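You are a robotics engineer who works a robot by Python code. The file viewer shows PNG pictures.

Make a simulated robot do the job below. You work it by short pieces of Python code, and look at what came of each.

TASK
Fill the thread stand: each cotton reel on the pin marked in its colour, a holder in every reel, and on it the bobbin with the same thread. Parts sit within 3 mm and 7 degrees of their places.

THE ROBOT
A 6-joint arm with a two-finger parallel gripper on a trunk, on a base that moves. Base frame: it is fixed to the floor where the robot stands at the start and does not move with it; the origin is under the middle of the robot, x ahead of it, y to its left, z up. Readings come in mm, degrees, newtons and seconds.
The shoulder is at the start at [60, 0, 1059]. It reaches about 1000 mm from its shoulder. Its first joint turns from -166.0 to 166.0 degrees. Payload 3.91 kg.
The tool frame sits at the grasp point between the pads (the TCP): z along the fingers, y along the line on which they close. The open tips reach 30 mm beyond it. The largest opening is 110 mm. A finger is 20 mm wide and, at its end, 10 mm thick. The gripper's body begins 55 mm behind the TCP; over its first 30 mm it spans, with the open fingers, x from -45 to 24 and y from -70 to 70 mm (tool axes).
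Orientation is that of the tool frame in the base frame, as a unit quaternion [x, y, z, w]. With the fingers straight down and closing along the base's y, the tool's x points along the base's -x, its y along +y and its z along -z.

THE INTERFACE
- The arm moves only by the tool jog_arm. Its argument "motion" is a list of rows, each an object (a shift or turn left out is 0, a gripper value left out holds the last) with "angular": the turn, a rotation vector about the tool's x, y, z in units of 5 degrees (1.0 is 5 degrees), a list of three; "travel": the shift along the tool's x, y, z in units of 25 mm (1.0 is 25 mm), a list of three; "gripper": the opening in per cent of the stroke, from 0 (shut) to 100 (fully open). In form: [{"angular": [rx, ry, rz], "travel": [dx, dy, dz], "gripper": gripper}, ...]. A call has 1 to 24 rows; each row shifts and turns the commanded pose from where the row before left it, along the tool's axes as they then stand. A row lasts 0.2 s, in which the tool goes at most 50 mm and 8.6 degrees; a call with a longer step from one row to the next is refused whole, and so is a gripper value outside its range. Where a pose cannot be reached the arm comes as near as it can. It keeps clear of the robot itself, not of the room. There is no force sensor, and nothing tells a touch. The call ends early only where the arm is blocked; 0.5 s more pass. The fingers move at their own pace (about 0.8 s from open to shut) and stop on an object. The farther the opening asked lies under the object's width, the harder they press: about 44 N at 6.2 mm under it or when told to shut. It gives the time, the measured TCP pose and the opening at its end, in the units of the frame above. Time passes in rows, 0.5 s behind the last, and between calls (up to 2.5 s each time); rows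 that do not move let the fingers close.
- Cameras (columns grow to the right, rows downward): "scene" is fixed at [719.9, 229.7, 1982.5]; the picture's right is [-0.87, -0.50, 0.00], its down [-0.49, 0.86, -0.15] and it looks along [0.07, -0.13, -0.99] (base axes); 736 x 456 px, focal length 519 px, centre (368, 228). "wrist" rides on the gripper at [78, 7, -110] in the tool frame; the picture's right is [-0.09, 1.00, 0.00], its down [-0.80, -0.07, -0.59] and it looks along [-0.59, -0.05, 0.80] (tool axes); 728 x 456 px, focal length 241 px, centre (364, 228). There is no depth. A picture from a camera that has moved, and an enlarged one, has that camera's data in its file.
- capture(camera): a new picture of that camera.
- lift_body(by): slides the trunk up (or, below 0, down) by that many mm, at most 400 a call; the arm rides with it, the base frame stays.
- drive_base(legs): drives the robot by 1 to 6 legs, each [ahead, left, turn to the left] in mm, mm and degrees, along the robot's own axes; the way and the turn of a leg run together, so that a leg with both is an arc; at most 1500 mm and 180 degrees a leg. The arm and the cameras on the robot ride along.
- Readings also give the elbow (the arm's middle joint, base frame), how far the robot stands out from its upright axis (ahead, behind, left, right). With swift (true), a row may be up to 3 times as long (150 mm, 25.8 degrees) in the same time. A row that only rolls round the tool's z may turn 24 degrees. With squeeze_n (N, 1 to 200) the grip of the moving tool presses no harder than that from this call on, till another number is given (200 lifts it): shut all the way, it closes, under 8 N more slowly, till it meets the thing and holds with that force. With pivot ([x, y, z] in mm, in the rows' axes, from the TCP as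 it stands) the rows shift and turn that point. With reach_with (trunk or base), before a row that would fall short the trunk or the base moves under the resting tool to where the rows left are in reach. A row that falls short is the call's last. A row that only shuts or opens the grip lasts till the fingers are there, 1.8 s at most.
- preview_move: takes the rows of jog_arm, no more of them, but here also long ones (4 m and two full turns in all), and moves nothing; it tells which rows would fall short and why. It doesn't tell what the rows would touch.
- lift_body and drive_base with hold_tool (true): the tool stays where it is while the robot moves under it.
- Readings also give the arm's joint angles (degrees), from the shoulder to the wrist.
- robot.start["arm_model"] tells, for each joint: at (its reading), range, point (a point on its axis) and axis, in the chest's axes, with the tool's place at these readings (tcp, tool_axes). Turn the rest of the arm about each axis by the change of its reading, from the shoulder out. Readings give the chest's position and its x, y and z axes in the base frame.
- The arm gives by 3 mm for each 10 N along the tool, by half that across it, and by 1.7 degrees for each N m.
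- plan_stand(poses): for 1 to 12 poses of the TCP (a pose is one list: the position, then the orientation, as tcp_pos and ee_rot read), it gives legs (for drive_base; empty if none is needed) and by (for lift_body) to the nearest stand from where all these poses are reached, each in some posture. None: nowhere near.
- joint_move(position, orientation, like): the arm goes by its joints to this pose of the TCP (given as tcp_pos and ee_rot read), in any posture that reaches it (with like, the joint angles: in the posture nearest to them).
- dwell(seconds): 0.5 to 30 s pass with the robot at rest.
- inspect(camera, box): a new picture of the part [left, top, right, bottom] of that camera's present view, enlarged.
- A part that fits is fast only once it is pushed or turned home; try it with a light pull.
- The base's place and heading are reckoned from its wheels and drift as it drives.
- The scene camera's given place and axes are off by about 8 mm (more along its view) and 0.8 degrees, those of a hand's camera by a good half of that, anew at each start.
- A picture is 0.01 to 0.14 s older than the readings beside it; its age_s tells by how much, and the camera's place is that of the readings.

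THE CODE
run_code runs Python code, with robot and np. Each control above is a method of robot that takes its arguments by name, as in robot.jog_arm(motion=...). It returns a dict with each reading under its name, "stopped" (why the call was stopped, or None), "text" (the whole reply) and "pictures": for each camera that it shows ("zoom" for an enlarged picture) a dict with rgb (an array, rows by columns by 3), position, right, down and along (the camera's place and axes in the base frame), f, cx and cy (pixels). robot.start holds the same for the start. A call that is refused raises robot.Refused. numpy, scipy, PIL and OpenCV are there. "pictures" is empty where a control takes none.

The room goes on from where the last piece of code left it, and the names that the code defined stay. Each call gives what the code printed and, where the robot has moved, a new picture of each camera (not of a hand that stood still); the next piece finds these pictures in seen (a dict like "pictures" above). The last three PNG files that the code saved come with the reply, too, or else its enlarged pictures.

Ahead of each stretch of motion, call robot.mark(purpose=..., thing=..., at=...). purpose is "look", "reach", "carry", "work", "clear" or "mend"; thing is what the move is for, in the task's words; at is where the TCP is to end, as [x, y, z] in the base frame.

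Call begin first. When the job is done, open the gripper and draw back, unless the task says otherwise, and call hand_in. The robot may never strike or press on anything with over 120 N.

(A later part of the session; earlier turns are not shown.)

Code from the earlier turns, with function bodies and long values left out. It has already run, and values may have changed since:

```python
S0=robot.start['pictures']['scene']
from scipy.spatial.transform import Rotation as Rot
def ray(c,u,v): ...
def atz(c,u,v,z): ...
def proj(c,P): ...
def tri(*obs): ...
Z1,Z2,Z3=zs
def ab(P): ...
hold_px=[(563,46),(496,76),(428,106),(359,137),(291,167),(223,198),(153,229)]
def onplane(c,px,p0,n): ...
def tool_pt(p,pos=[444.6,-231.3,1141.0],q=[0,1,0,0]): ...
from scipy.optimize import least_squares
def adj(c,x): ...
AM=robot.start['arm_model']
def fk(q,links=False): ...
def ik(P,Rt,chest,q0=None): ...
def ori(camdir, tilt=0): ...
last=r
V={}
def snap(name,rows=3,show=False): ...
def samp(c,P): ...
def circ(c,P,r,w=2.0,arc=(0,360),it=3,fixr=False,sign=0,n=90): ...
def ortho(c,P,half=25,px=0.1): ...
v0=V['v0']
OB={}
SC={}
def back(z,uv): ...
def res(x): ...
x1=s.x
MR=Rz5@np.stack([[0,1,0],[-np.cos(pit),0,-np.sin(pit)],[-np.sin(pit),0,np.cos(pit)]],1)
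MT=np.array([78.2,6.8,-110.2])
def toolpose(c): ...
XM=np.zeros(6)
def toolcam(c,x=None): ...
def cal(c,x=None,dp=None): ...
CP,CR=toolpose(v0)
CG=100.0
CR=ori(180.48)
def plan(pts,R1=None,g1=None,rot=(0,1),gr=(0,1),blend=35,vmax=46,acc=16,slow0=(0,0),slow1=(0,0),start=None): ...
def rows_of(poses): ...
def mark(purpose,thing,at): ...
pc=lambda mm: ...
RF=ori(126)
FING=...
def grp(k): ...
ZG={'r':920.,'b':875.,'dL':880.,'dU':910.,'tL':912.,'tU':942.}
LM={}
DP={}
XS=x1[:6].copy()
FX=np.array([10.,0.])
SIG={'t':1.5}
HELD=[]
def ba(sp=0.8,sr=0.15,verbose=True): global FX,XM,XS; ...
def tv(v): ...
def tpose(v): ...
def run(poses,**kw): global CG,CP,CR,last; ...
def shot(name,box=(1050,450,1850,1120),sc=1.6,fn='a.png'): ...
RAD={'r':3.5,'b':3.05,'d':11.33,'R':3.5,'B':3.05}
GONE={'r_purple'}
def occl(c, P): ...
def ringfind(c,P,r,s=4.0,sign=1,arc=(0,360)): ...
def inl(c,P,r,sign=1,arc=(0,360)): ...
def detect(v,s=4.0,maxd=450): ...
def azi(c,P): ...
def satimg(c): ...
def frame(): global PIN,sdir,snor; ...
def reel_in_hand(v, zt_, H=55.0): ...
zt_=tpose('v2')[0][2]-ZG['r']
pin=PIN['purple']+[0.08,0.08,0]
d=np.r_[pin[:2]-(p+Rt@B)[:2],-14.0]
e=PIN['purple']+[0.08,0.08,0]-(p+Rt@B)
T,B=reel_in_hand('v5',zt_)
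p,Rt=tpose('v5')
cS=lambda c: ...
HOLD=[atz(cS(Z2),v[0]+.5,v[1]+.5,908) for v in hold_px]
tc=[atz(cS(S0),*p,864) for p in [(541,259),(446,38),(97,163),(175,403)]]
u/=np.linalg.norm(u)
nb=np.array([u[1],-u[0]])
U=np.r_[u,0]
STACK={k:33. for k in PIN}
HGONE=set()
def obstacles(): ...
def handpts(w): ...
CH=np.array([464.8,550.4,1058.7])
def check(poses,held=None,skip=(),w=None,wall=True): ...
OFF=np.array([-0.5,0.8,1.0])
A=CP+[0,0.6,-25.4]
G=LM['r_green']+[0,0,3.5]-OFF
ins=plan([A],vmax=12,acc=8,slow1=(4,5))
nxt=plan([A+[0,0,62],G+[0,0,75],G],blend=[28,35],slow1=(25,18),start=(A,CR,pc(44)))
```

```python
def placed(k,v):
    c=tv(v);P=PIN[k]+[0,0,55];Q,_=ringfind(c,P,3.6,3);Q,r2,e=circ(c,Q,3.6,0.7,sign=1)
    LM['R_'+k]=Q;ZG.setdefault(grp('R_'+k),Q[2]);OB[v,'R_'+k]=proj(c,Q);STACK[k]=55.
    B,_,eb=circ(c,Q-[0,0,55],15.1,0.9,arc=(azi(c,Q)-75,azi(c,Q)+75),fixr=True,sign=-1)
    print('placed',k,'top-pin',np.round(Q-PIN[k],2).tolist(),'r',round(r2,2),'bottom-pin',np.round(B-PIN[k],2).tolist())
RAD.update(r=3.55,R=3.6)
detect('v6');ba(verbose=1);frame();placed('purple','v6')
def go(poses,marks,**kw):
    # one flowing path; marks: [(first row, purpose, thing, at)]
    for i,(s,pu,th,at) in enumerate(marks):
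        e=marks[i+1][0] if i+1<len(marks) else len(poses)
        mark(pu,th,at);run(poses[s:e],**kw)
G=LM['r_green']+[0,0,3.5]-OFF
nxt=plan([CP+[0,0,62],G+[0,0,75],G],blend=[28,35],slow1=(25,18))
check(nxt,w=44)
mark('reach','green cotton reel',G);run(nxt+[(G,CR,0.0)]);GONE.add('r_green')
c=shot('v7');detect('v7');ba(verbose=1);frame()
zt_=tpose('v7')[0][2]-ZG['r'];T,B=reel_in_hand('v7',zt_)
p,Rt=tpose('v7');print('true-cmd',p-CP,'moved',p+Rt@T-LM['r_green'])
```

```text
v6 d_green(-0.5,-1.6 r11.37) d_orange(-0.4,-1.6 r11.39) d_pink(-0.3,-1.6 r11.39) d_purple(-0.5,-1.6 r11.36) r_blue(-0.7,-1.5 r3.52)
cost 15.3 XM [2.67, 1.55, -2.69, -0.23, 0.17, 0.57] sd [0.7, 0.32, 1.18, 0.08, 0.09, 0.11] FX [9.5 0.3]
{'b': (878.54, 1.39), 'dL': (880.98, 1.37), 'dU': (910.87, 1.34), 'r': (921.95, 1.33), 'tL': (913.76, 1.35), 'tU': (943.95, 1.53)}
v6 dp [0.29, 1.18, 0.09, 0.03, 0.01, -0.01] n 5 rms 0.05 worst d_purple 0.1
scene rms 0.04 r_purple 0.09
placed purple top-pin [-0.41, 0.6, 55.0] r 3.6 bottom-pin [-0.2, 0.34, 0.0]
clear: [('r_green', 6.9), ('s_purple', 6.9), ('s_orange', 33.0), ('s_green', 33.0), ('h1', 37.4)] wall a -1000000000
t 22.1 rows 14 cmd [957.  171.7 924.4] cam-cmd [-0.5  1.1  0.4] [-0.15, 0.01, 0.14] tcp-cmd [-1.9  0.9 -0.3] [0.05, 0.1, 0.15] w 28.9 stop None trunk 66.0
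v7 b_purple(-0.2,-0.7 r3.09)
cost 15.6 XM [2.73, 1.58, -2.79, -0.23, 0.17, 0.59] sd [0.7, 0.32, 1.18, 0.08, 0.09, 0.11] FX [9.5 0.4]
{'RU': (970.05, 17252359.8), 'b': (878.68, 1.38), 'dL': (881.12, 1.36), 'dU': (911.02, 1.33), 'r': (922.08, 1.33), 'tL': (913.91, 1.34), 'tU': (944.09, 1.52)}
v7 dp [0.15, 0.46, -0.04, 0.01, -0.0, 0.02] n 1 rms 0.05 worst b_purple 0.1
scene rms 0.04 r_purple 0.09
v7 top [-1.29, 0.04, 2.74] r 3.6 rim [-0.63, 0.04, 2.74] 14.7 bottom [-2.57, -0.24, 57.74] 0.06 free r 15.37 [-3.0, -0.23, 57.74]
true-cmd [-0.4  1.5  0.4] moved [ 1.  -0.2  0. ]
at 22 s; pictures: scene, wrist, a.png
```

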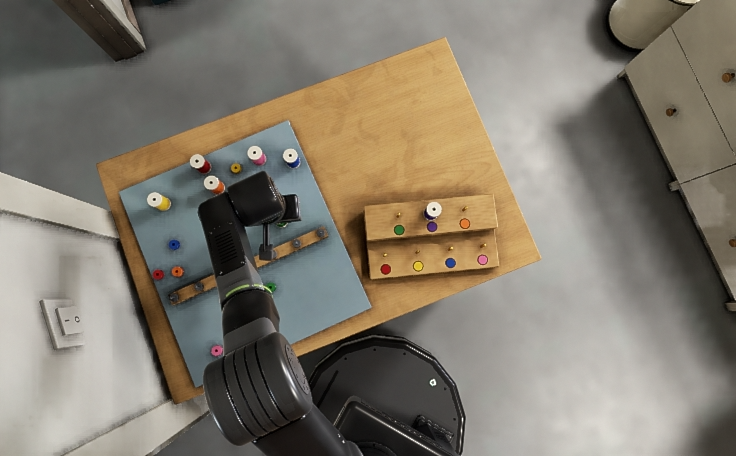

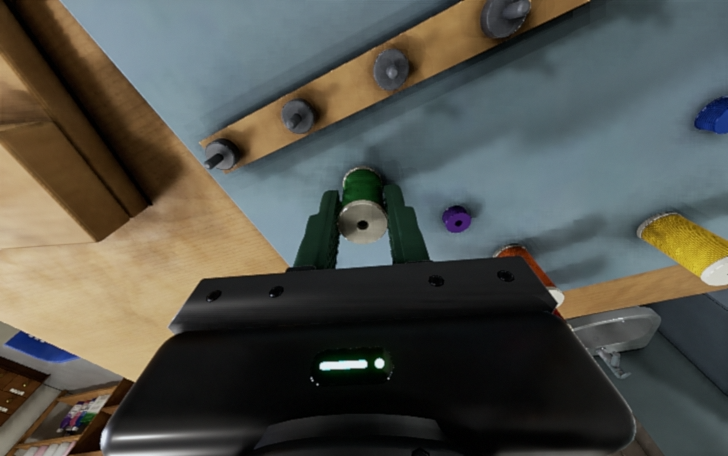

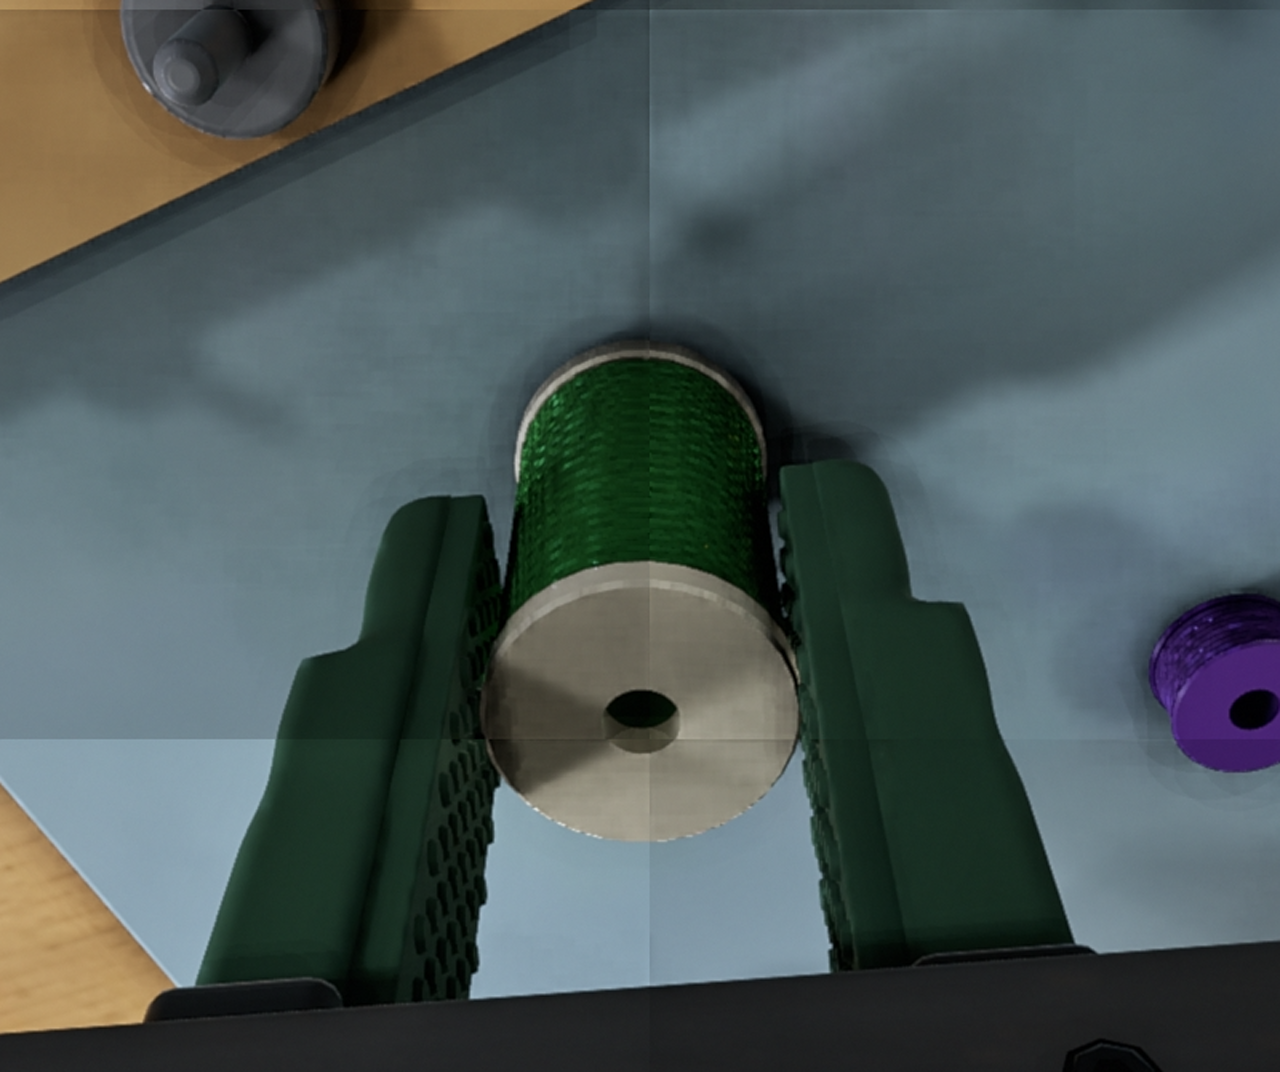

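```python
import inspect as _insp
ZP=[('RU','dU',55,0.25),('RL','dL',55,0.25)]
def ba(sp=0.8,sr=0.15,verbose=1,show=False):
    global XM,XS,FX
    names=sorted({k for _,k in OB}|set(SC));views=[v for v in V if any(a==v for a,_ in OB)];gs=sorted({grp(k) for k in names})
    iv={v:14+6*i for i,v in enumerate(views)};o1=14+6*len(views);ig={g:o1+i for i,g in enumerate(gs)};o2=o1+len(gs);il={k:o2+2*i for i,k in enumerate(names)}
    x0=np.r_[XM,XS,FX,np.concatenate([DP.get(v,np.zeros(6)) for v in views]),[ZG[g] for g in gs],np.concatenate([LM[k][:2] for k in names])]
    ix={k:[il[k],il[k]+1,ig[grp(k)]] for k in names}
    TP={v:toolpose(V[v]) for v in views};Pv=np.array([TP[v][0] for v in views]);Rv=np.array([TP[v][1] for v in views]);Tv=np.array([V[v]['tcp'] for v in views])
    ob=list(OB);VI=np.array([views.index(v) for v,_ in ob]);IX=np.array([ix[k] for _,k in ob]);UV=np.array([OB[o] for o in ob]);SG=np.array([SIG.get(k[0],0.6) for _,k in ob])[:,None]
    sk=list(SC);SI=np.array([ix[k] for k in sk]);SU=np.array([SC[k] for k in sk]);zp=[z for z in ZP if z[0] in ig and z[1] in ig]
    FW=np.array([(sx,sy,V[v]['width']/2) for v,sx,sy,p in FING]);FU=np.array([p for *_,p in FING])
    def f(x,parts=False):
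        M=Rot.from_rotvec(np.radians(x[3:6])).as_matrix()@MR;tcam=dict(position=MT+x[:3],right=M[:,0],down=M[:,1],along=M[:,2],f=v0['f'],cx=v0['cx'],cy=v0['cy'])
        r=[x[:3]/3,x[3:6]/0.35,(x[6:12]-x1[:6])/[10,10,10,1,1,1],[(x[12]-10)/0.7,x[13]/0.5]]
        r.append(((proj(tcam,np.stack([FW[:,0]*x[12],FW[:,1]*(FW[:,2]+x[13]),0*FW[:,0]+30],1))-FU)/4).ravel())
        for v,p in HELD:
            o,d=ray(tcam,*p[:2]);r.append([(o+d*(p[2]-o[2])/d[2])[1]/0.3])
        r.append([(x[ig[a]]-x[ig[b]]-dz)/sg for a,b,dz,sg in zp])
        d=x[14:o1].reshape(-1,6);r.append((d/[sp,sp,sp,sr,sr,sr]).ravel());r.append(((Pv+d[:,:3]-Tv)/sp).ravel())
        Rt=Rot.from_rotvec(np.radians(d[:,3:])).as_matrix()@Rv;C=Pv+d[:,:3]+Rt@tcam['position'];RM=Rt@M
        q=np.einsum('ni,nij->nj',x[IX]-C[VI],RM[VI]);e=q[:,:2]/q[:,2:]*v0['f']+[v0['cx'],v0['cy']]-UV;r.append((e/SG).ravel())
        es=proj(adj(S0,x[6:12]),x[SI])-SU;r.append((es/0.12).ravel())
        return (e,es) if parts else np.concatenate(r)
    s=least_squares(f,x0,loss='soft_l1',f_scale=2.0,x_scale='jac',max_nfev=12);x=s.x
    XM=x[:6].copy();XS=x[6:12].copy();FX=x[12:14].copy()
    for v in views: DP[v]=x[iv[v]:iv[v]+6].copy()
    for g in gs: ZG[g]=x[ig[g]]
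    for k in names: LM[k]=x[ix[k]].copy()
    e,es=f(x,True);n=np.linalg.norm(e,axis=1)
    if show: print({g:round(float(ZG[g]),2) for g in gs})
    print('BA cost',round(s.cost,1),'XM',np.round(XM,2).tolist(),'worst',ob[n.argmax()],round(float(n.max()),1),'| last',views[-1],np.round(DP[views[-1]],2).tolist(),'max',round(float(n[VI==len(views)-1].max()),2))
    frame()
ZG['RU']=ZG['dU']+55;LM['R_purple']=PIN['purple']+[-0.4,0.6,55]
ba(show=True)
def offs(names): 
    for v in names: print(v,'true-cmd',np.round(tpose(v)[0]-V[v]['cmd'][0],2).tolist())
offs(['v3','v4','v5','v6','v7'])
zt_=tpose('v7')[0][2]-ZG['r'];T,B=reel_in_hand('v7',zt_)
def cylpts(r,z0,z1,x=0): return np.array([(x+r*np.cos(a),r*np.sin(a),z) for a in np.arange(0,6.28,0.52) for z in np.linspace(z0,z1,5)]+[(x,0,z1)])
OS=np.mean([tpose(v)[0]-V[v]['cmd'][0] for v in('v3','v4','v5','v6')],0);print('OS',OS)
Bm=np.array([-1.8,0,B[2]])
tgt=PIN['green']+[0,0,33+4.5]-RF@Bm-OS
ps=plan([CP+[0,0,100],tgt+[0,0,24],tgt],blend=[55,16],slow1=(10,10))
check(ps,held=cylpts(15,T[2],B[2]),w=30)
mark('carry','green cotton reel',tgt);run(ps)
c=shot('v8');detect('v8');ba()
T,B=reel_in_hand('v8',zt_);p,Rt=tpose('v8');print('bottom-pin',np.round(p+Rt@B-PIN['green'],2).tolist(),'top-pin',p+Rt@T-PIN['green'],'true-cmd',p-CP)
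```

```text
{'RU': 965.72, 'b': 878.21, 'dL': 880.77, 'dU': 910.72, 'r': 921.71, 'tL': 913.61, 'tU': 943.86}
BA cost 22.6 XM [2.81, 1.7, -3.0, -0.2, 0.18, 0.61] worst ('v3', 't_orange') 1.1 | last v7 [-0.23, 0.15, -0.16, 0.02, -0.04, 0.02] max 0.1
v3 true-cmd [-0.15, -0.05, 0.36]
v4 true-cmd [-0.62, 0.86, 0.22]
v5 true-cmd [-0.77, -0.2, 1.22]
v6 true-cmd [-0.83, 0.32, 1.11]
v7 true-cmd [-0.75, 1.22, 0.26]
v7 top [-1.5, 0.04, 3.0] r 3.61 rim [-0.92, 0.04, 3.0] 14.78 bottom [-2.62, -0.25, 58.0] 0.07 free r 15.42 [-3.1, -0.24, 58.0]
OS [-0.6  0.2  0.7]
clear: [('s_green', 3.8), ('s_purple', 31.8), ('h1', 38.3), ('h1pin', 44.9), ('b_purple', 49.7)] wall a -1000000000
t 24.7 rows 11 cmd [ 739.5   45.2 1005.5] cam-cmd [-1.4  0.2  0.3] [-0.03, -0.01, 0.03] tcp-cmd [-1.4  1.6 -0.2] [0.05, 0.1, 0.15] w 28.9 stop None trunk 66.0
v8 b_purple(0.2,-0.7 r3.08) d_blue(0.4,0.2 r11.40) d_green(0.2,-0.2 r11.36) d_orange(0.3,0.3 r11.43) d_pink(0.4,0.3 r11.41) d_purple(0.2,0.0 r11.39) d_yellow(0.3,-0.0 r11.39) r_pink(-0.6,-0.8 r3.50) R_purple(0.2,0.2 r3.56)
BA cost 24.7 XM [2.89, 1.71, -3.0, -0.19, 0.16, 0.61] worst ('v3', 't_blue') 1.1 | last v8 [-0.16, 0.43, 0.31, -0.08, -0.0, 0.09] max 0.15
v8 top [-1.5, 0.03, 3.0] r 3.62 rim [-0.97, -0.06, 3.0] 14.4 bottom [-1.48, -0.12, 58.0] 0.03 free r 15.07 [-1.57, -0.12, 58.0]
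bottom-pin [-1.22, 0.4, 37.36] top-pin [-1.1  0.6 92.4] true-cmd [-1.5  0.6  0.6]
at 25 s; pictures: scene, wrist, a.png
```

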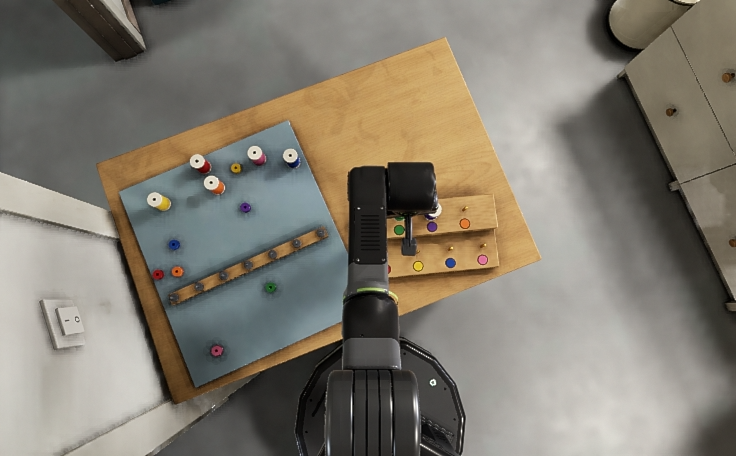

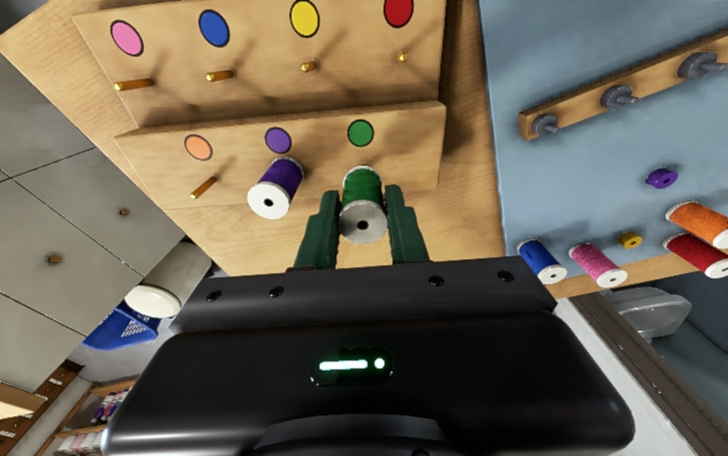

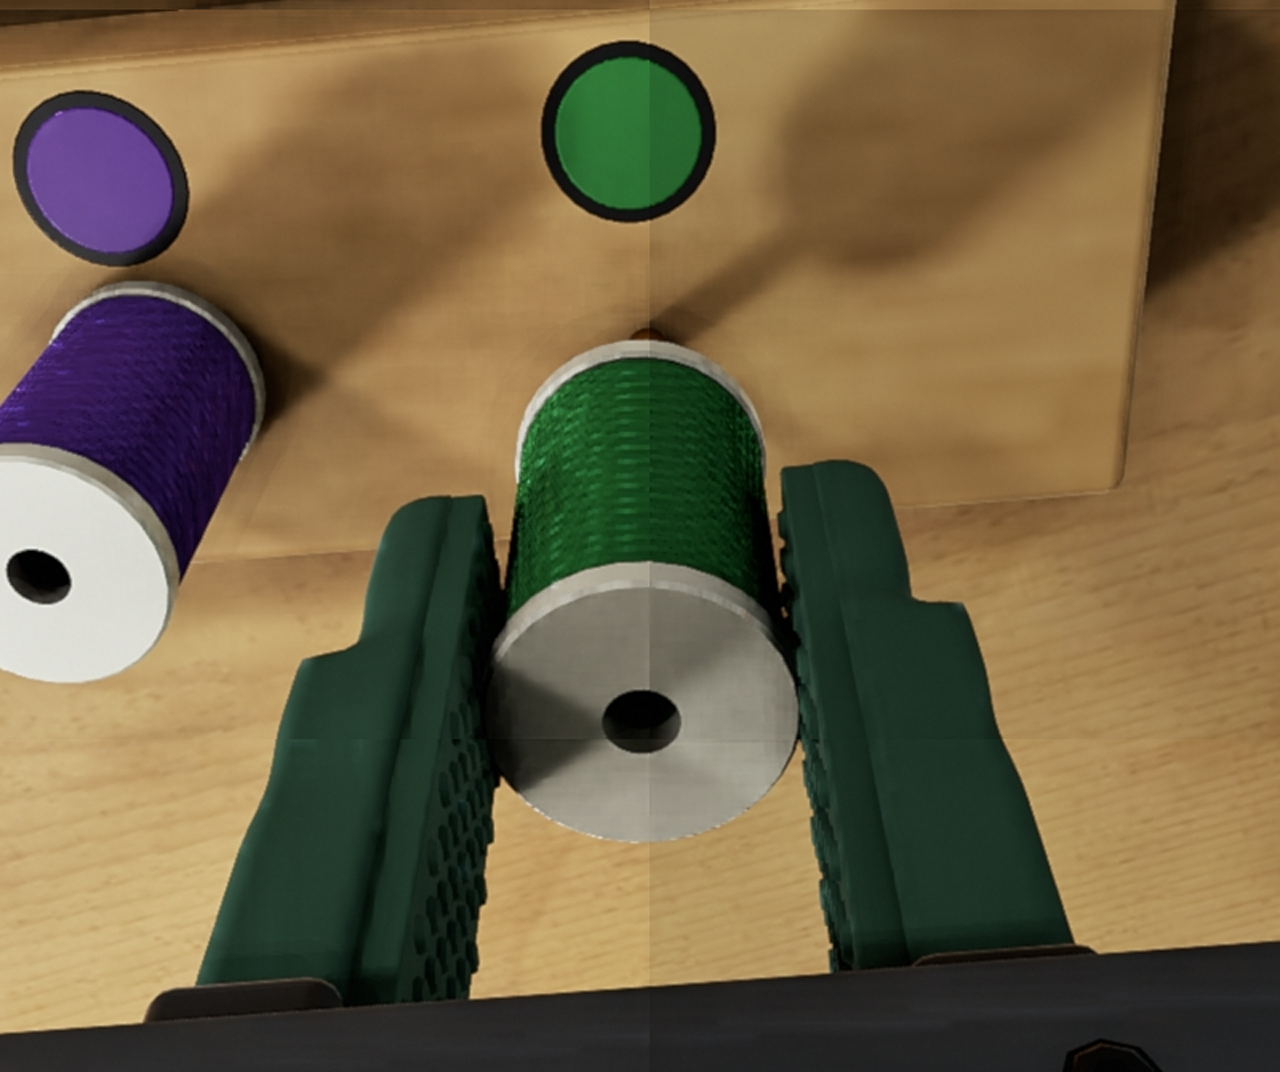

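```python
nv=8
def view(**kw):
    global nv
    nv+=1;v='v%d'%nv;shot(v,**kw);detect(v)
    if any(a==v for a,_ in OB): ba()
    return v
def reel_state(v,k):
    global T,B,p,Rt,E
    T,B=reel_in_hand(v,zt_);p,Rt=tpose(v);E=p+Rt@B-PIN[k]
    print('bottom-pin',np.round(E,2).tolist(),'top-pin',p+Rt@T-PIN[k],'true-cmd',p-CP)
def reel_insert(k,gain=0.8):
    T0=T.copy();A=CP-np.r_[E[:2]*gain,0];end=A+[0,0,-(E[2]+0.1)]
    mark('carry',k+' cotton reel',end)
    run(plan([A+[0,0,-2],end],blend=1,vmax=12,acc=5,slow0=(8,4.5),slow1=(3,4)))
    v=view();reel_state(v,k)
    ok=np.linalg.norm(T-T0)<1.2 and abs(E[2])<1.6 and np.hypot(*E[:2])<1.5;print('seated',ok);return ok
def release(thing,w):
    mark('clear',thing,CP);run([(CP,CR,pc(w))])
reel_state('v8','green')
if reel_insert('green'):
    release('green cotton reel',44);v=view();placed('green',v)
```

```text
v8 top [-1.5, 0.03, 3.0] r 3.62 rim [-0.97, -0.06, 3.0] 14.4 bottom [-1.48, -0.12, 58.0] 0.03 free r 15.07 [-1.57, -0.12, 58.0]
bottom-pin [-1.22, 0.4, 37.36] top-pin [-1.1  0.6 92.4] true-cmd [-1.5  0.6  0.6]
t 26.5 rows 7 cmd [740.5  44.9 968. ] cam-cmd [-0.8 -0.1  0.5] [-0.03, -0.11, 0.1] tcp-cmd [-1.3 -0.   0.1] [-0.0, -0.0, 0.15] w 28.9 stop None trunk 66.0
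v9 b_purple(0.7,-0.4 r3.10) d_blue(0.4,-0.3 r11.39) d_green(0.1,-0.4 r11.37) d_orange(0.5,-0.0 r11.41) d_pink(0.7,-0.1 r11.40) d_purple(0.2,-0.3 r11.40) r_blue(0.1,-0.6 r3.50) r_pink(0.3,-0.6 r3.50) R_purple(0.1,-0.1 r3.58)
BA cost 26.1 XM [2.95, 1.75, -3.02, -0.18, 0.15, 0.61] worst ('v3', 't_blue') 1.2 | last v9 [-0.13, 0.48, 0.26, -0.07, 0.06, 0.01] max 0.17
v9 top [-1.5, 0.02, 3.0] r 3.62 rim [-0.96, -0.21, 3.0] 14.45 bottom [-1.52, -0.08, 58.0] 0.03 free r 15.03 [-1.55, -0.11, 58.0]
bottom-pin [0.52, -0.0, 0.14] top-pin [ 0.5  0.2 55.1] true-cmd [-0.9  0.4  0.7]
seated True
t 27.0 rows 1 cmd [740.5  44.9 968. ] cam-cmd [-0.9 -0.3  0.8] [0.02, -0.1, 0.11] tcp-cmd [-1.5 -0.2  0.4] [0.05, 0.1, 0.15] w 44.2 stop None trunk 66.0
v10 b_purple(1.2,-0.2 r3.10) d_blue(0.3,-0.2 r11.42) d_green(0.2,-0.4 r11.40) d_orange(0.3,-0.1 r11.44) d_pink(0.5,-0.1 r11.42) d_purple(0.2,-0.3 r11.42) r_blue(0.8,-0.6 r3.52) r_pink(1.1,-0.6 r3.49) R_purple(0.2,-0.3 r3.59)
BA cost 26.9 XM [2.97, 1.78, -3.03, -0.17, 0.14, 0.61] worst ('v3', 't_blue') 1.2 | last v10 [-0.17, 0.35, -0.03, -0.05, 0.06, 0.02] max 0.12
placed green top-pin [0.25, 0.07, 55.0] r 3.61 bottom-pin [0.4, -0.24, 0.0]
at 27 s; pictures: scene, wrist, a.png
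```

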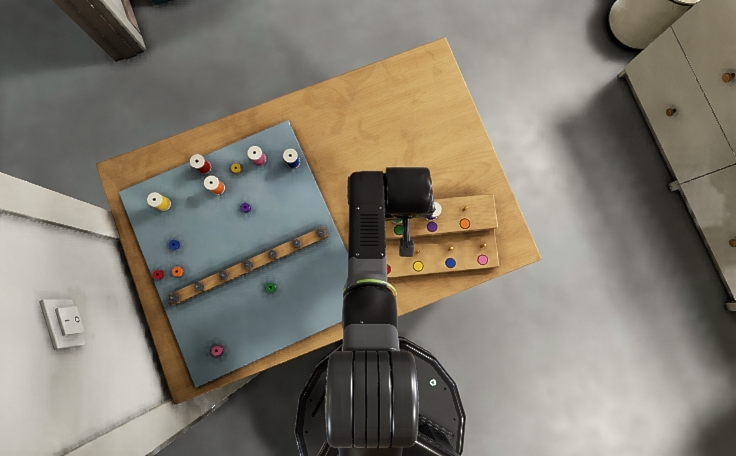

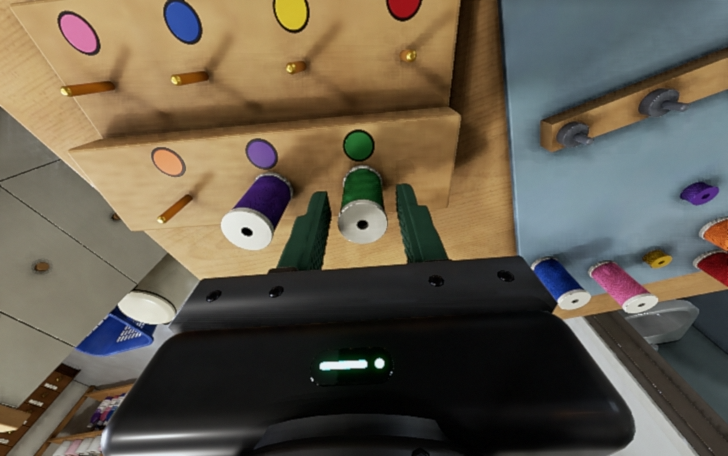

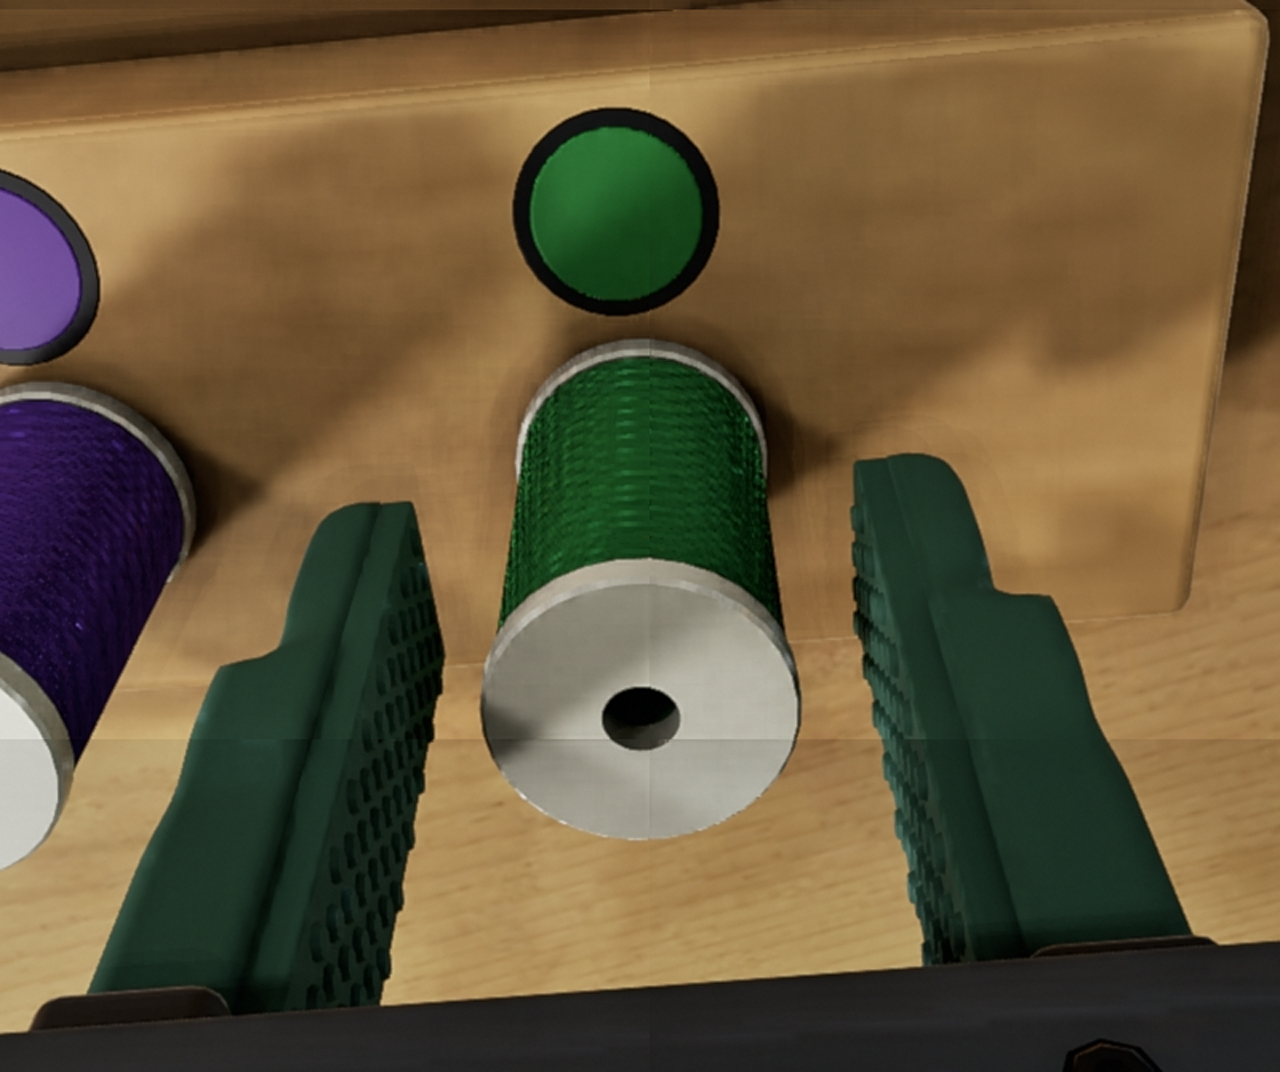

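```python
def meanoff(near,n=6,rad=260):
    D=[(np.linalg.norm(V[v]['cmd'][0]-near),tpose(v)[0]-V[v]['cmd'][0]) for v in V if 'cmd' in V[v] and v in DP]
    w=np.array([np.exp(-(d/200)**2) for d,_ in D]);return (w[:,None]*np.array([o for _,o in D])).sum(0)/w.sum()
def reel_pick(k,up=62,top=75,R1=None,dry=False):
    global zt_,T,B,p,Rt
    G=LM['r_'+k]+[0,0,3.5];G=G-meanoff(G)
    ps=plan([CP+[0,0,up],G+[0,0,top],G],R1,blend=[28,35],slow1=(25,18),rot=(45,-45))
    check(ps,w=44)
    if dry: print(robot.preview_move(motion=rows_of(ps))['text']);return
    mark('reach',k+' cotton reel',G);run(ps+[(G,ps[-1][1],0.0)]);GONE.add('r_'+k)
    v=view(fn='g.png');zt_=tpose(v)[0][2]-ZG['r'];T,B=reel_in_hand(v,zt_)
    assert 27.5<last['width']<30.5
def reel_carry(k,up=110,top=24,via=(),dry=False):
    Bm=np.array([T[0],0,B[2]])
    tgt=PIN[k]+[0,0,33+4.5]-RF@Bm;tgt-=meanoff(tgt)
    ps=plan([CP+[0,0,up],*via,tgt+[0,0,top],tgt],RF,blend=[55]+[40]*len(via)+[min(top-8,30)],slow1=(10,10),rot=(60,-45))
    check(ps,held=cylpts(15,T[2],B[2]),w=30)
    if dry: return
    mark('carry',k+' cotton reel',tgt);run(ps)
    v=view();reel_state(v,k)
reel_pick('orange',dry=True)
reel_pick('orange')
reel_carry('orange',up=110,top=48,dry=True)
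```

```text
clear: [('s_green', 5.9), ('r_orange', 6.8), ('s_purple', 17.0), ('r_red', 23.3), ('b_yellow', 26.1)] wall a 715
every row is in reach
clear: [('s_green', 5.9), ('r_orange', 6.8), ('s_purple', 17.0), ('r_red', 23.3), ('b_yellow', 26.1)] wall a 715
t 32.6 rows 16 cmd [1116.3  177.6  924.7] cam-cmd [-2.1  0.4 -0.2] [-0.32, -0.05, 0.06] tcp-cmd [-1.1  1.4 -0.3] [-0.1, 0.05, 0.15] w 29.2 stop None trunk 66.0
v11 b_purple(-0.6,0.1 r3.12) r_blue(-0.3,0.9 r3.54) r_yellow(-0.9,-0.3 r3.61)
BA cost 28.1 XM [2.95, 1.79, -2.98, -0.15, 0.14, 0.59] worst ('v3', 't_blue') 1.2 | last v11 [0.62, 0.28, 0.26, -0.06, 0.02, 0.01] max 0.07
v11 top [-1.04, 0.06, 3.41] r 3.62 rim [-0.73, -0.03, 3.41] 14.66 bottom [-1.18, 0.0, 58.41] 0.03 free r 15.08 [-1.29, 0.0, 58.41]
clear: [('s_orange', 3.9), ('r_red', 23.0), ('s_green', 24.7), ('s_purple', 26.7), ('b_yellow', 30.5)] wall a 715
at 33 s; pictures: scene, wrist, g.png
```

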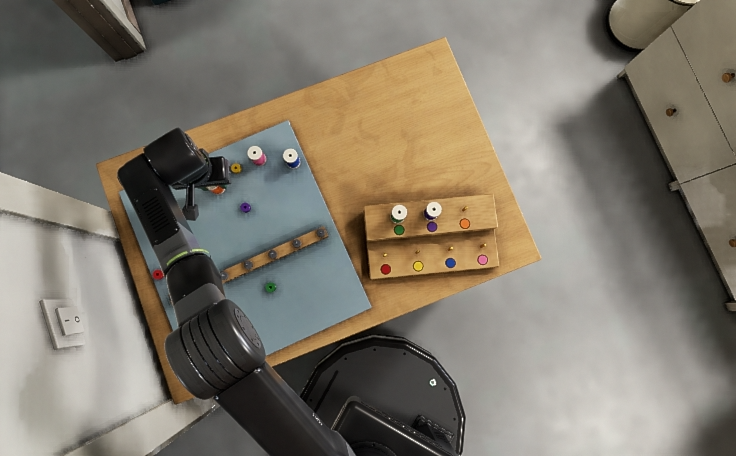

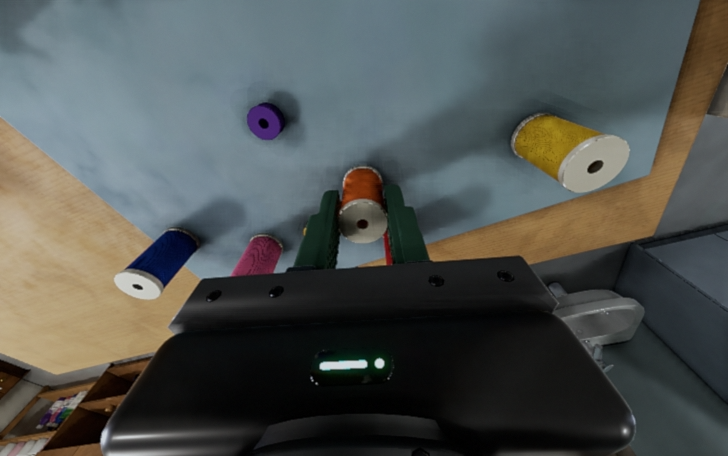

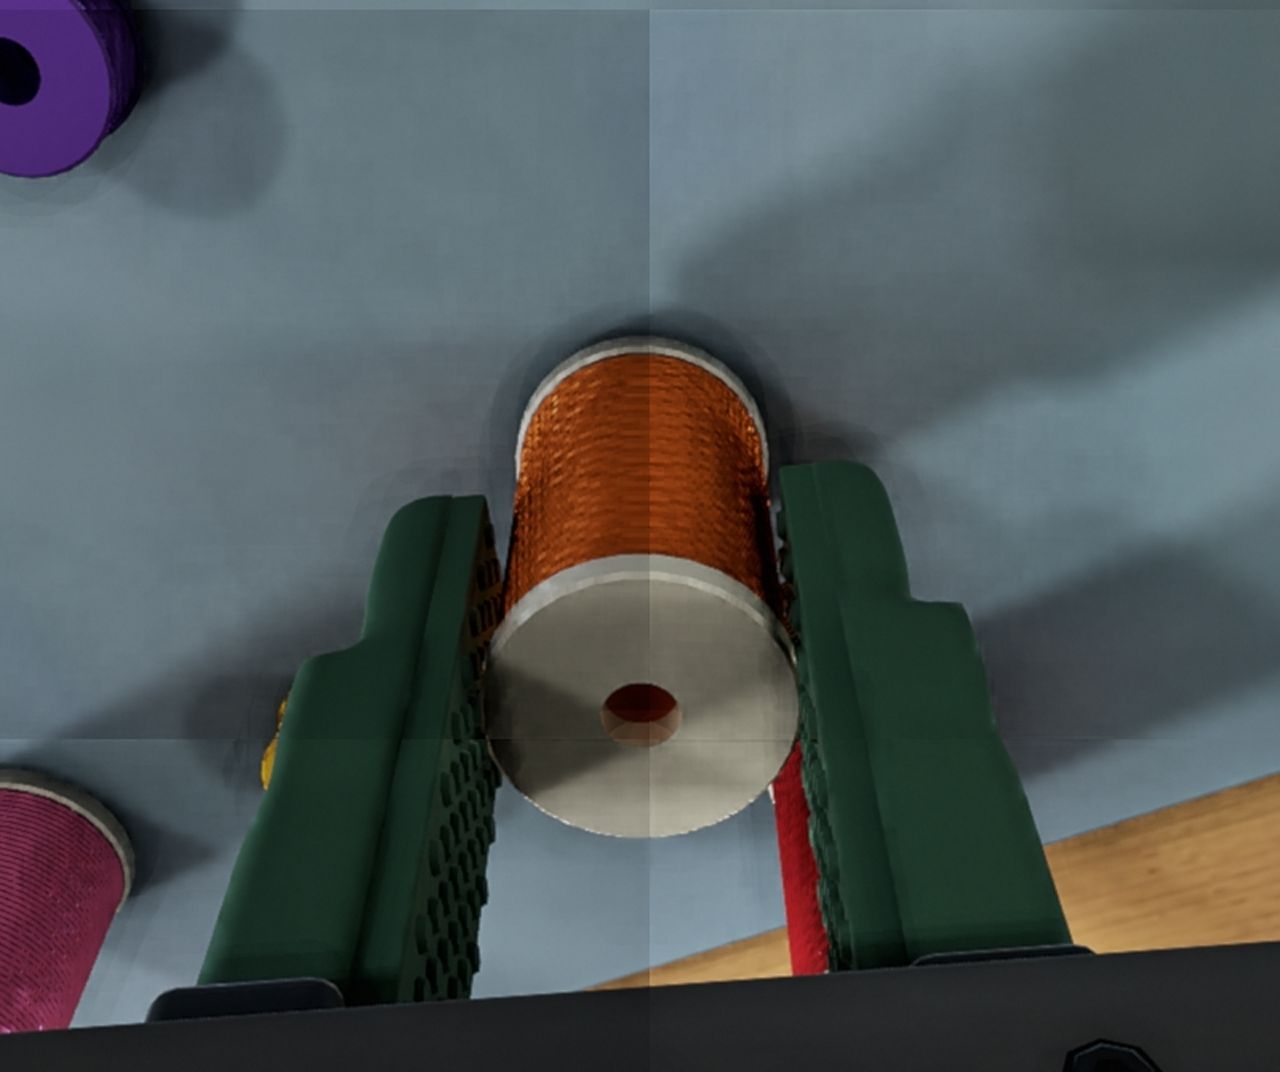

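```python
reel_carry('orange',up=105,top=45)
```

```text
clear: [('s_orange', 3.9), ('s_green', 21.1), ('r_red', 23.0), ('s_purple', 23.4), ('b_yellow', 30.5)] wall a 715
t 37.3 rows 18 cmd [ 625.9  -36.6 1005.9] cam-cmd [-1.7 -1.1  1.3] [-0.27, -0.07, 0.16] tcp-cmd [-1.  -1.2  1.8] [-0.1, 0.05, 0.15] w 29.2 stop None trunk 66.0
v12 d_green(-0.7,0.0 r11.39) d_orange(-0.6,-0.0 r11.40) d_purple(-0.6,0.0 r11.38) R_purple(-0.6,0.1 r3.60) R_green(-0.7,0.1 r3.61)
BA cost 28.6 XM [2.95, 1.8, -2.97, -0.15, 0.14, 0.6] worst ('v3', 't_blue') 1.2 | last v12 [0.48, -0.02, 0.1, 0.01, -0.02, -0.03] max 0.07
v12 top [-1.1, 0.02, 3.41] r 3.65 rim [-0.8, 0.02, 3.41] 14.47 bottom [-1.2, 0.0, 58.41] 0.03 free r 15.13 [-1.36, 0.0, 58.41]
bottom-pin [-0.23, -1.68, 38.34] top-pin [-0.4 -1.3 93.3] true-cmd [-1.2 -1.1  1.4]
at 37 s; pictures: scene, wrist, a.png
```

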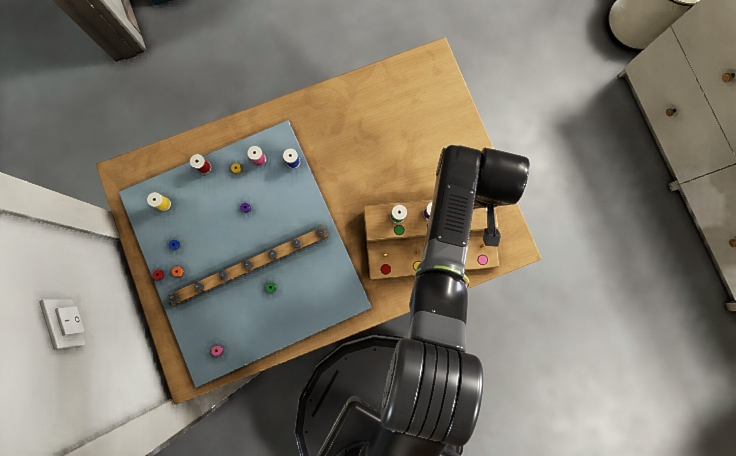

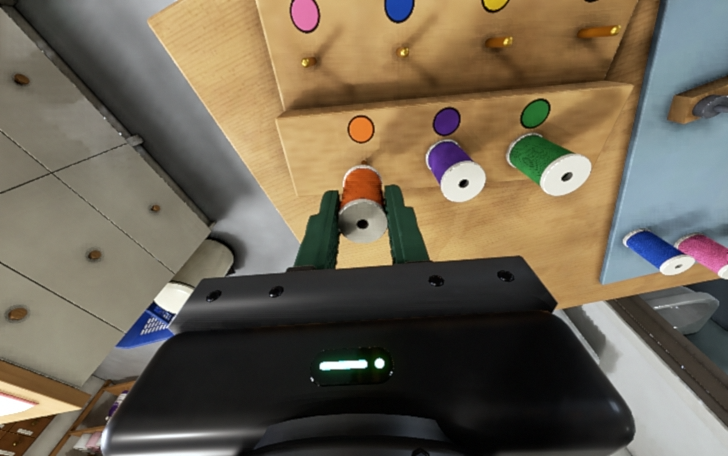

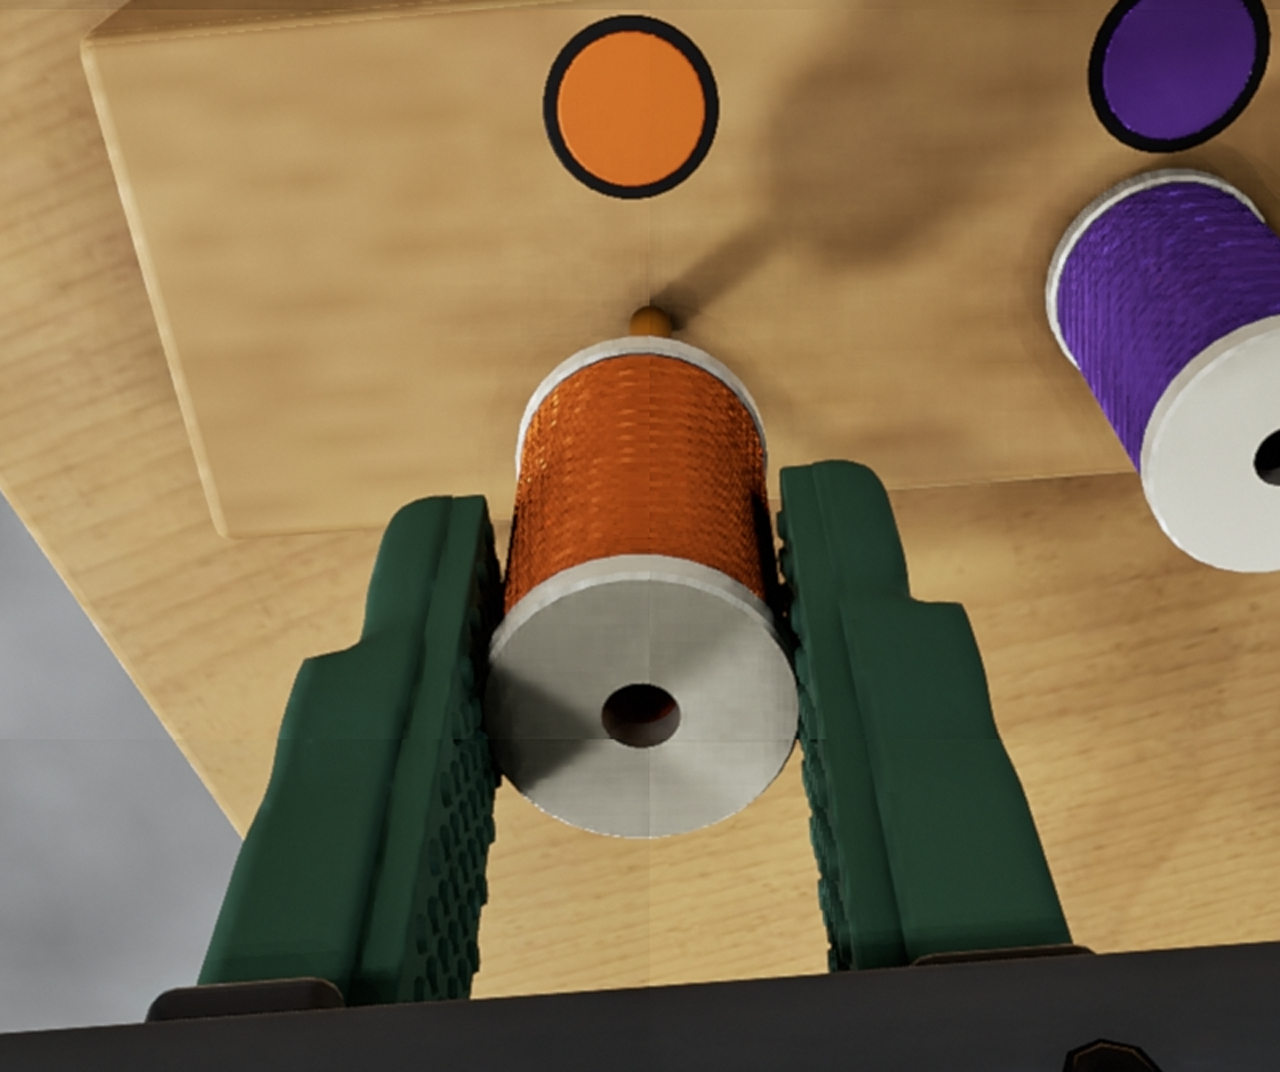

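```python
if reel_insert('orange',gain=0.65):
    release('orange cotton reel',44);v=view();placed('orange',v)
    reel_pick('pink',dry=True)
```

```text
t 39.0 rows 7 cmd [626.1 -35.5 967.4] cam-cmd [-0.4 -0.7  1.4] [-0.22, -0.18, 0.18] tcp-cmd [-1.9 -0.8  1.2] [-0.0, -0.0, 0.15] w 29.2 stop None trunk 66.0
v13 d_green(1.0,0.0 r11.41) d_orange(1.1,0.0 r11.40) d_purple(1.1,0.0 r11.40) r_blue(1.8,0.2 r3.52) R_purple(1.0,0.0 r3.62) R_green(1.0,-0.0 r3.62)
BA cost 29.9 XM [2.93, 1.79, -2.98, -0.15, 0.15, 0.59] worst ('v3', 't_blue') 1.2 | last v13 [-1.04, -0.01, 0.09, -0.01, 0.05, -0.02] max 0.11
v13 top [-1.11, 0.02, 3.41] r 3.65 rim [-0.81, 0.01, 3.41] 14.49 bottom [-1.22, 0.03, 58.41] 0.03 free r 15.1 [-1.34, 0.02, 58.41]
bottom-pin [-0.2, -0.09, 0.06] top-pin [-0.4  0.2 55.1] true-cmd [-1.4 -0.7  1.5]
seated True
t 39.8 rows 1 cmd [626.1 -35.5 967.4] cam-cmd [-0.2 -0.1  1.7] [-0.15, -0.17, 0.17] tcp-cmd [-1.4  0.4  2.4] [-0.0, -0.0, 0.15] w 43.8 stop None trunk 66.0
v14 d_green(1.0,0.1 r11.42) d_orange(1.0,0.1 r11.40) d_purple(1.0,0.0 r11.40) r_blue(1.7,0.2 r3.53) R_purple(0.9,0.0 r3.62) R_green(0.9,0.1 r3.62)
BA cost 31.1 XM [2.93, 1.8, -2.99, -0.15, 0.15, 0.59] worst ('v3', 't_blue') 1.2 | last v14 [-0.93, 0.04, 0.15, -0.02, 0.05, -0.03] max 0.08
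placed orange top-pin [0.07, 0.11, 55.0] r 3.61 bottom-pin [0.18, -0.17, 0.0]
clear: [('s_orange', 5.7), ('r_pink', 6.5), ('s_purple', 14.8), ('b_yellow', 19.5), ('r_blue', 21.3)] wall a -1000000000
every row is in reach
at 40 s; pictures: scene, wrist, a.png
```

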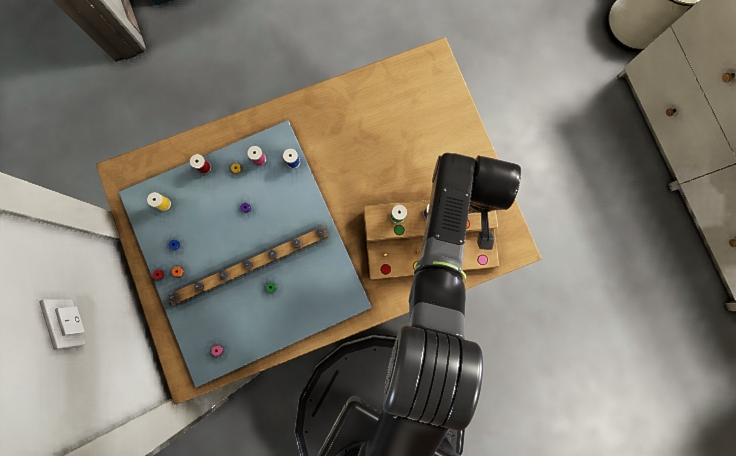

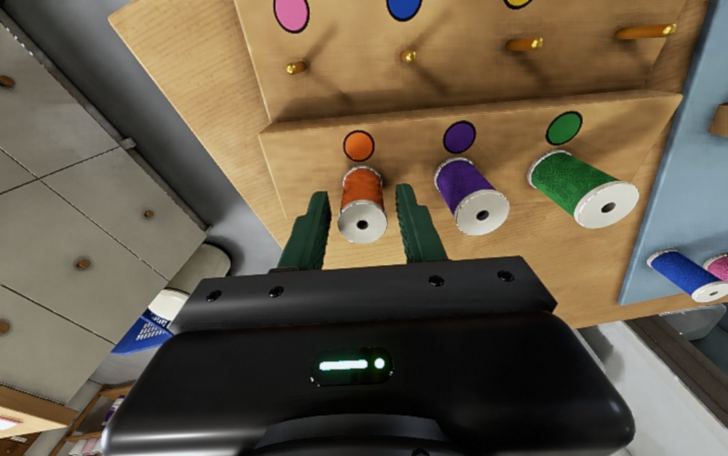

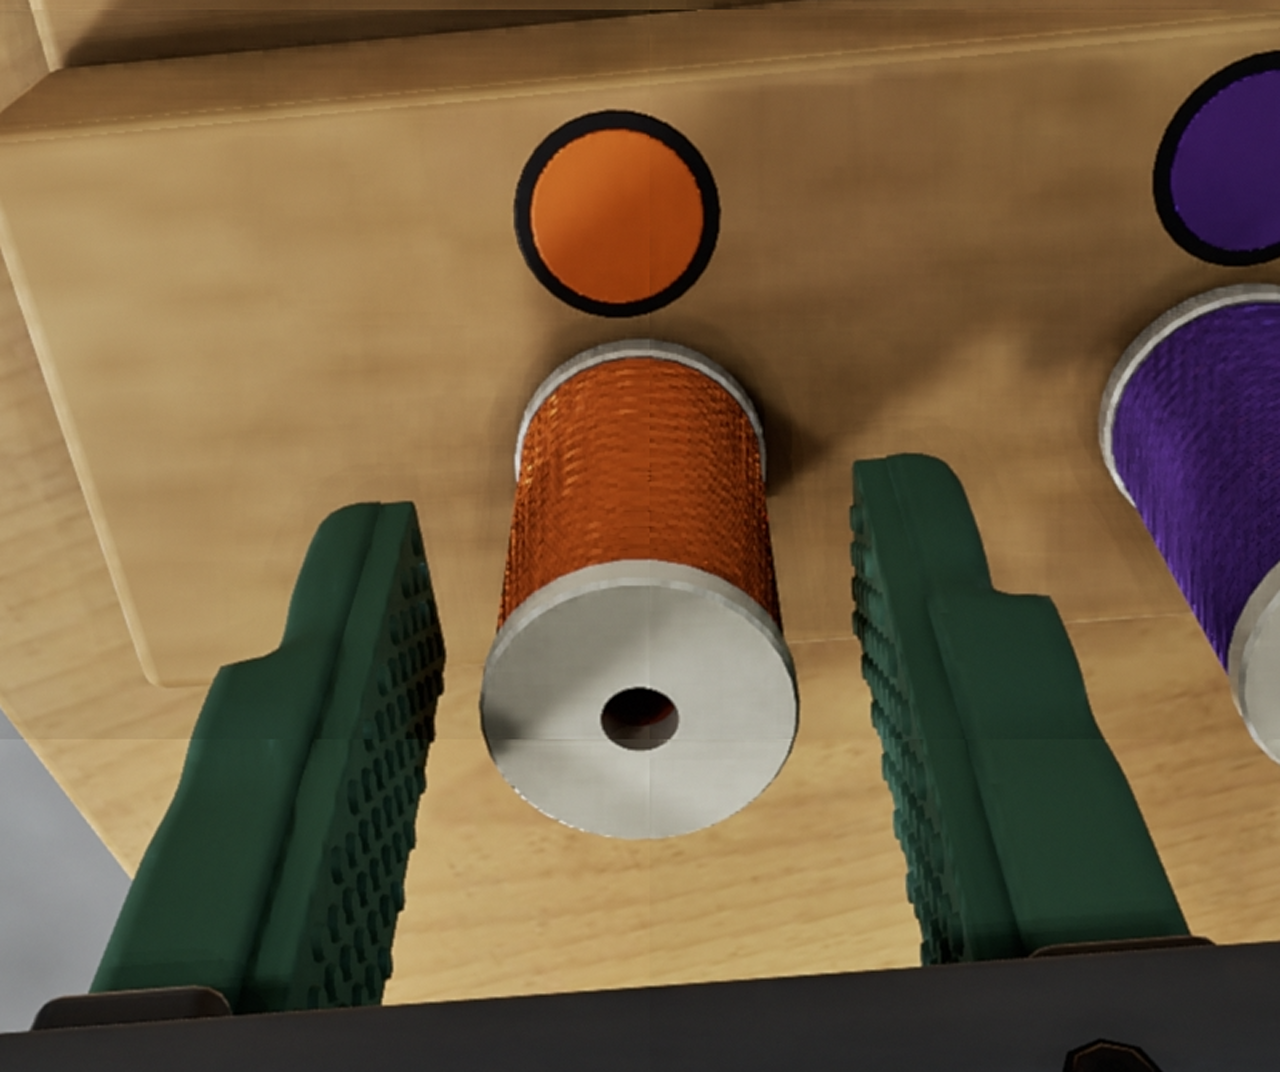

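```python
reel_pick('pink',up=66,top=78)
reel_carry('pink',up=115,top=72,dry=True)
```

```text
clear: [('s_orange', 5.7), ('r_pink', 6.5), ('s_purple', 14.8), ('b_yellow', 19.5), ('r_blue', 21.3)] wall a -1000000000
t 45.2 rows 17 cmd [1071.7   76.9  924.7] cam-cmd [-1.5  0.6  1.4] [-0.04, 0.14, 0.11] tcp-cmd [-0.9 -0.   0.7] [0.15, 0.05, 0.25] w 29.2 stop None trunk 66.0
v15 b_yellow(0.2,-0.3 r3.13) r_blue(0.2,-0.6 r3.62) r_red(0.9,-0.3 r3.63)
BA cost 33.1 XM [2.92, 1.83, -2.95, -0.14, 0.14, 0.61] worst ('v3', 't_blue') 1.2 | last v15 [-0.06, 0.15, -0.47, -0.04, 0.02, -0.01] max 0.24
v15 top [0.71, 0.09, 4.28] r 3.59 rim [1.14, 0.07, 4.28] 14.7 bottom [-0.66, -0.08, 59.28] 0.05 free r 15.35 [-1.07, -0.08, 59.28]
clear: [('s_pink', 3.5), ('s_green', 20.0), ('s_purple', 21.1), ('b_yellow', 25.7), ('r_blue', 28.2)] wall a -1000000000
at 45 s; pictures: scene, wrist, g.png
```

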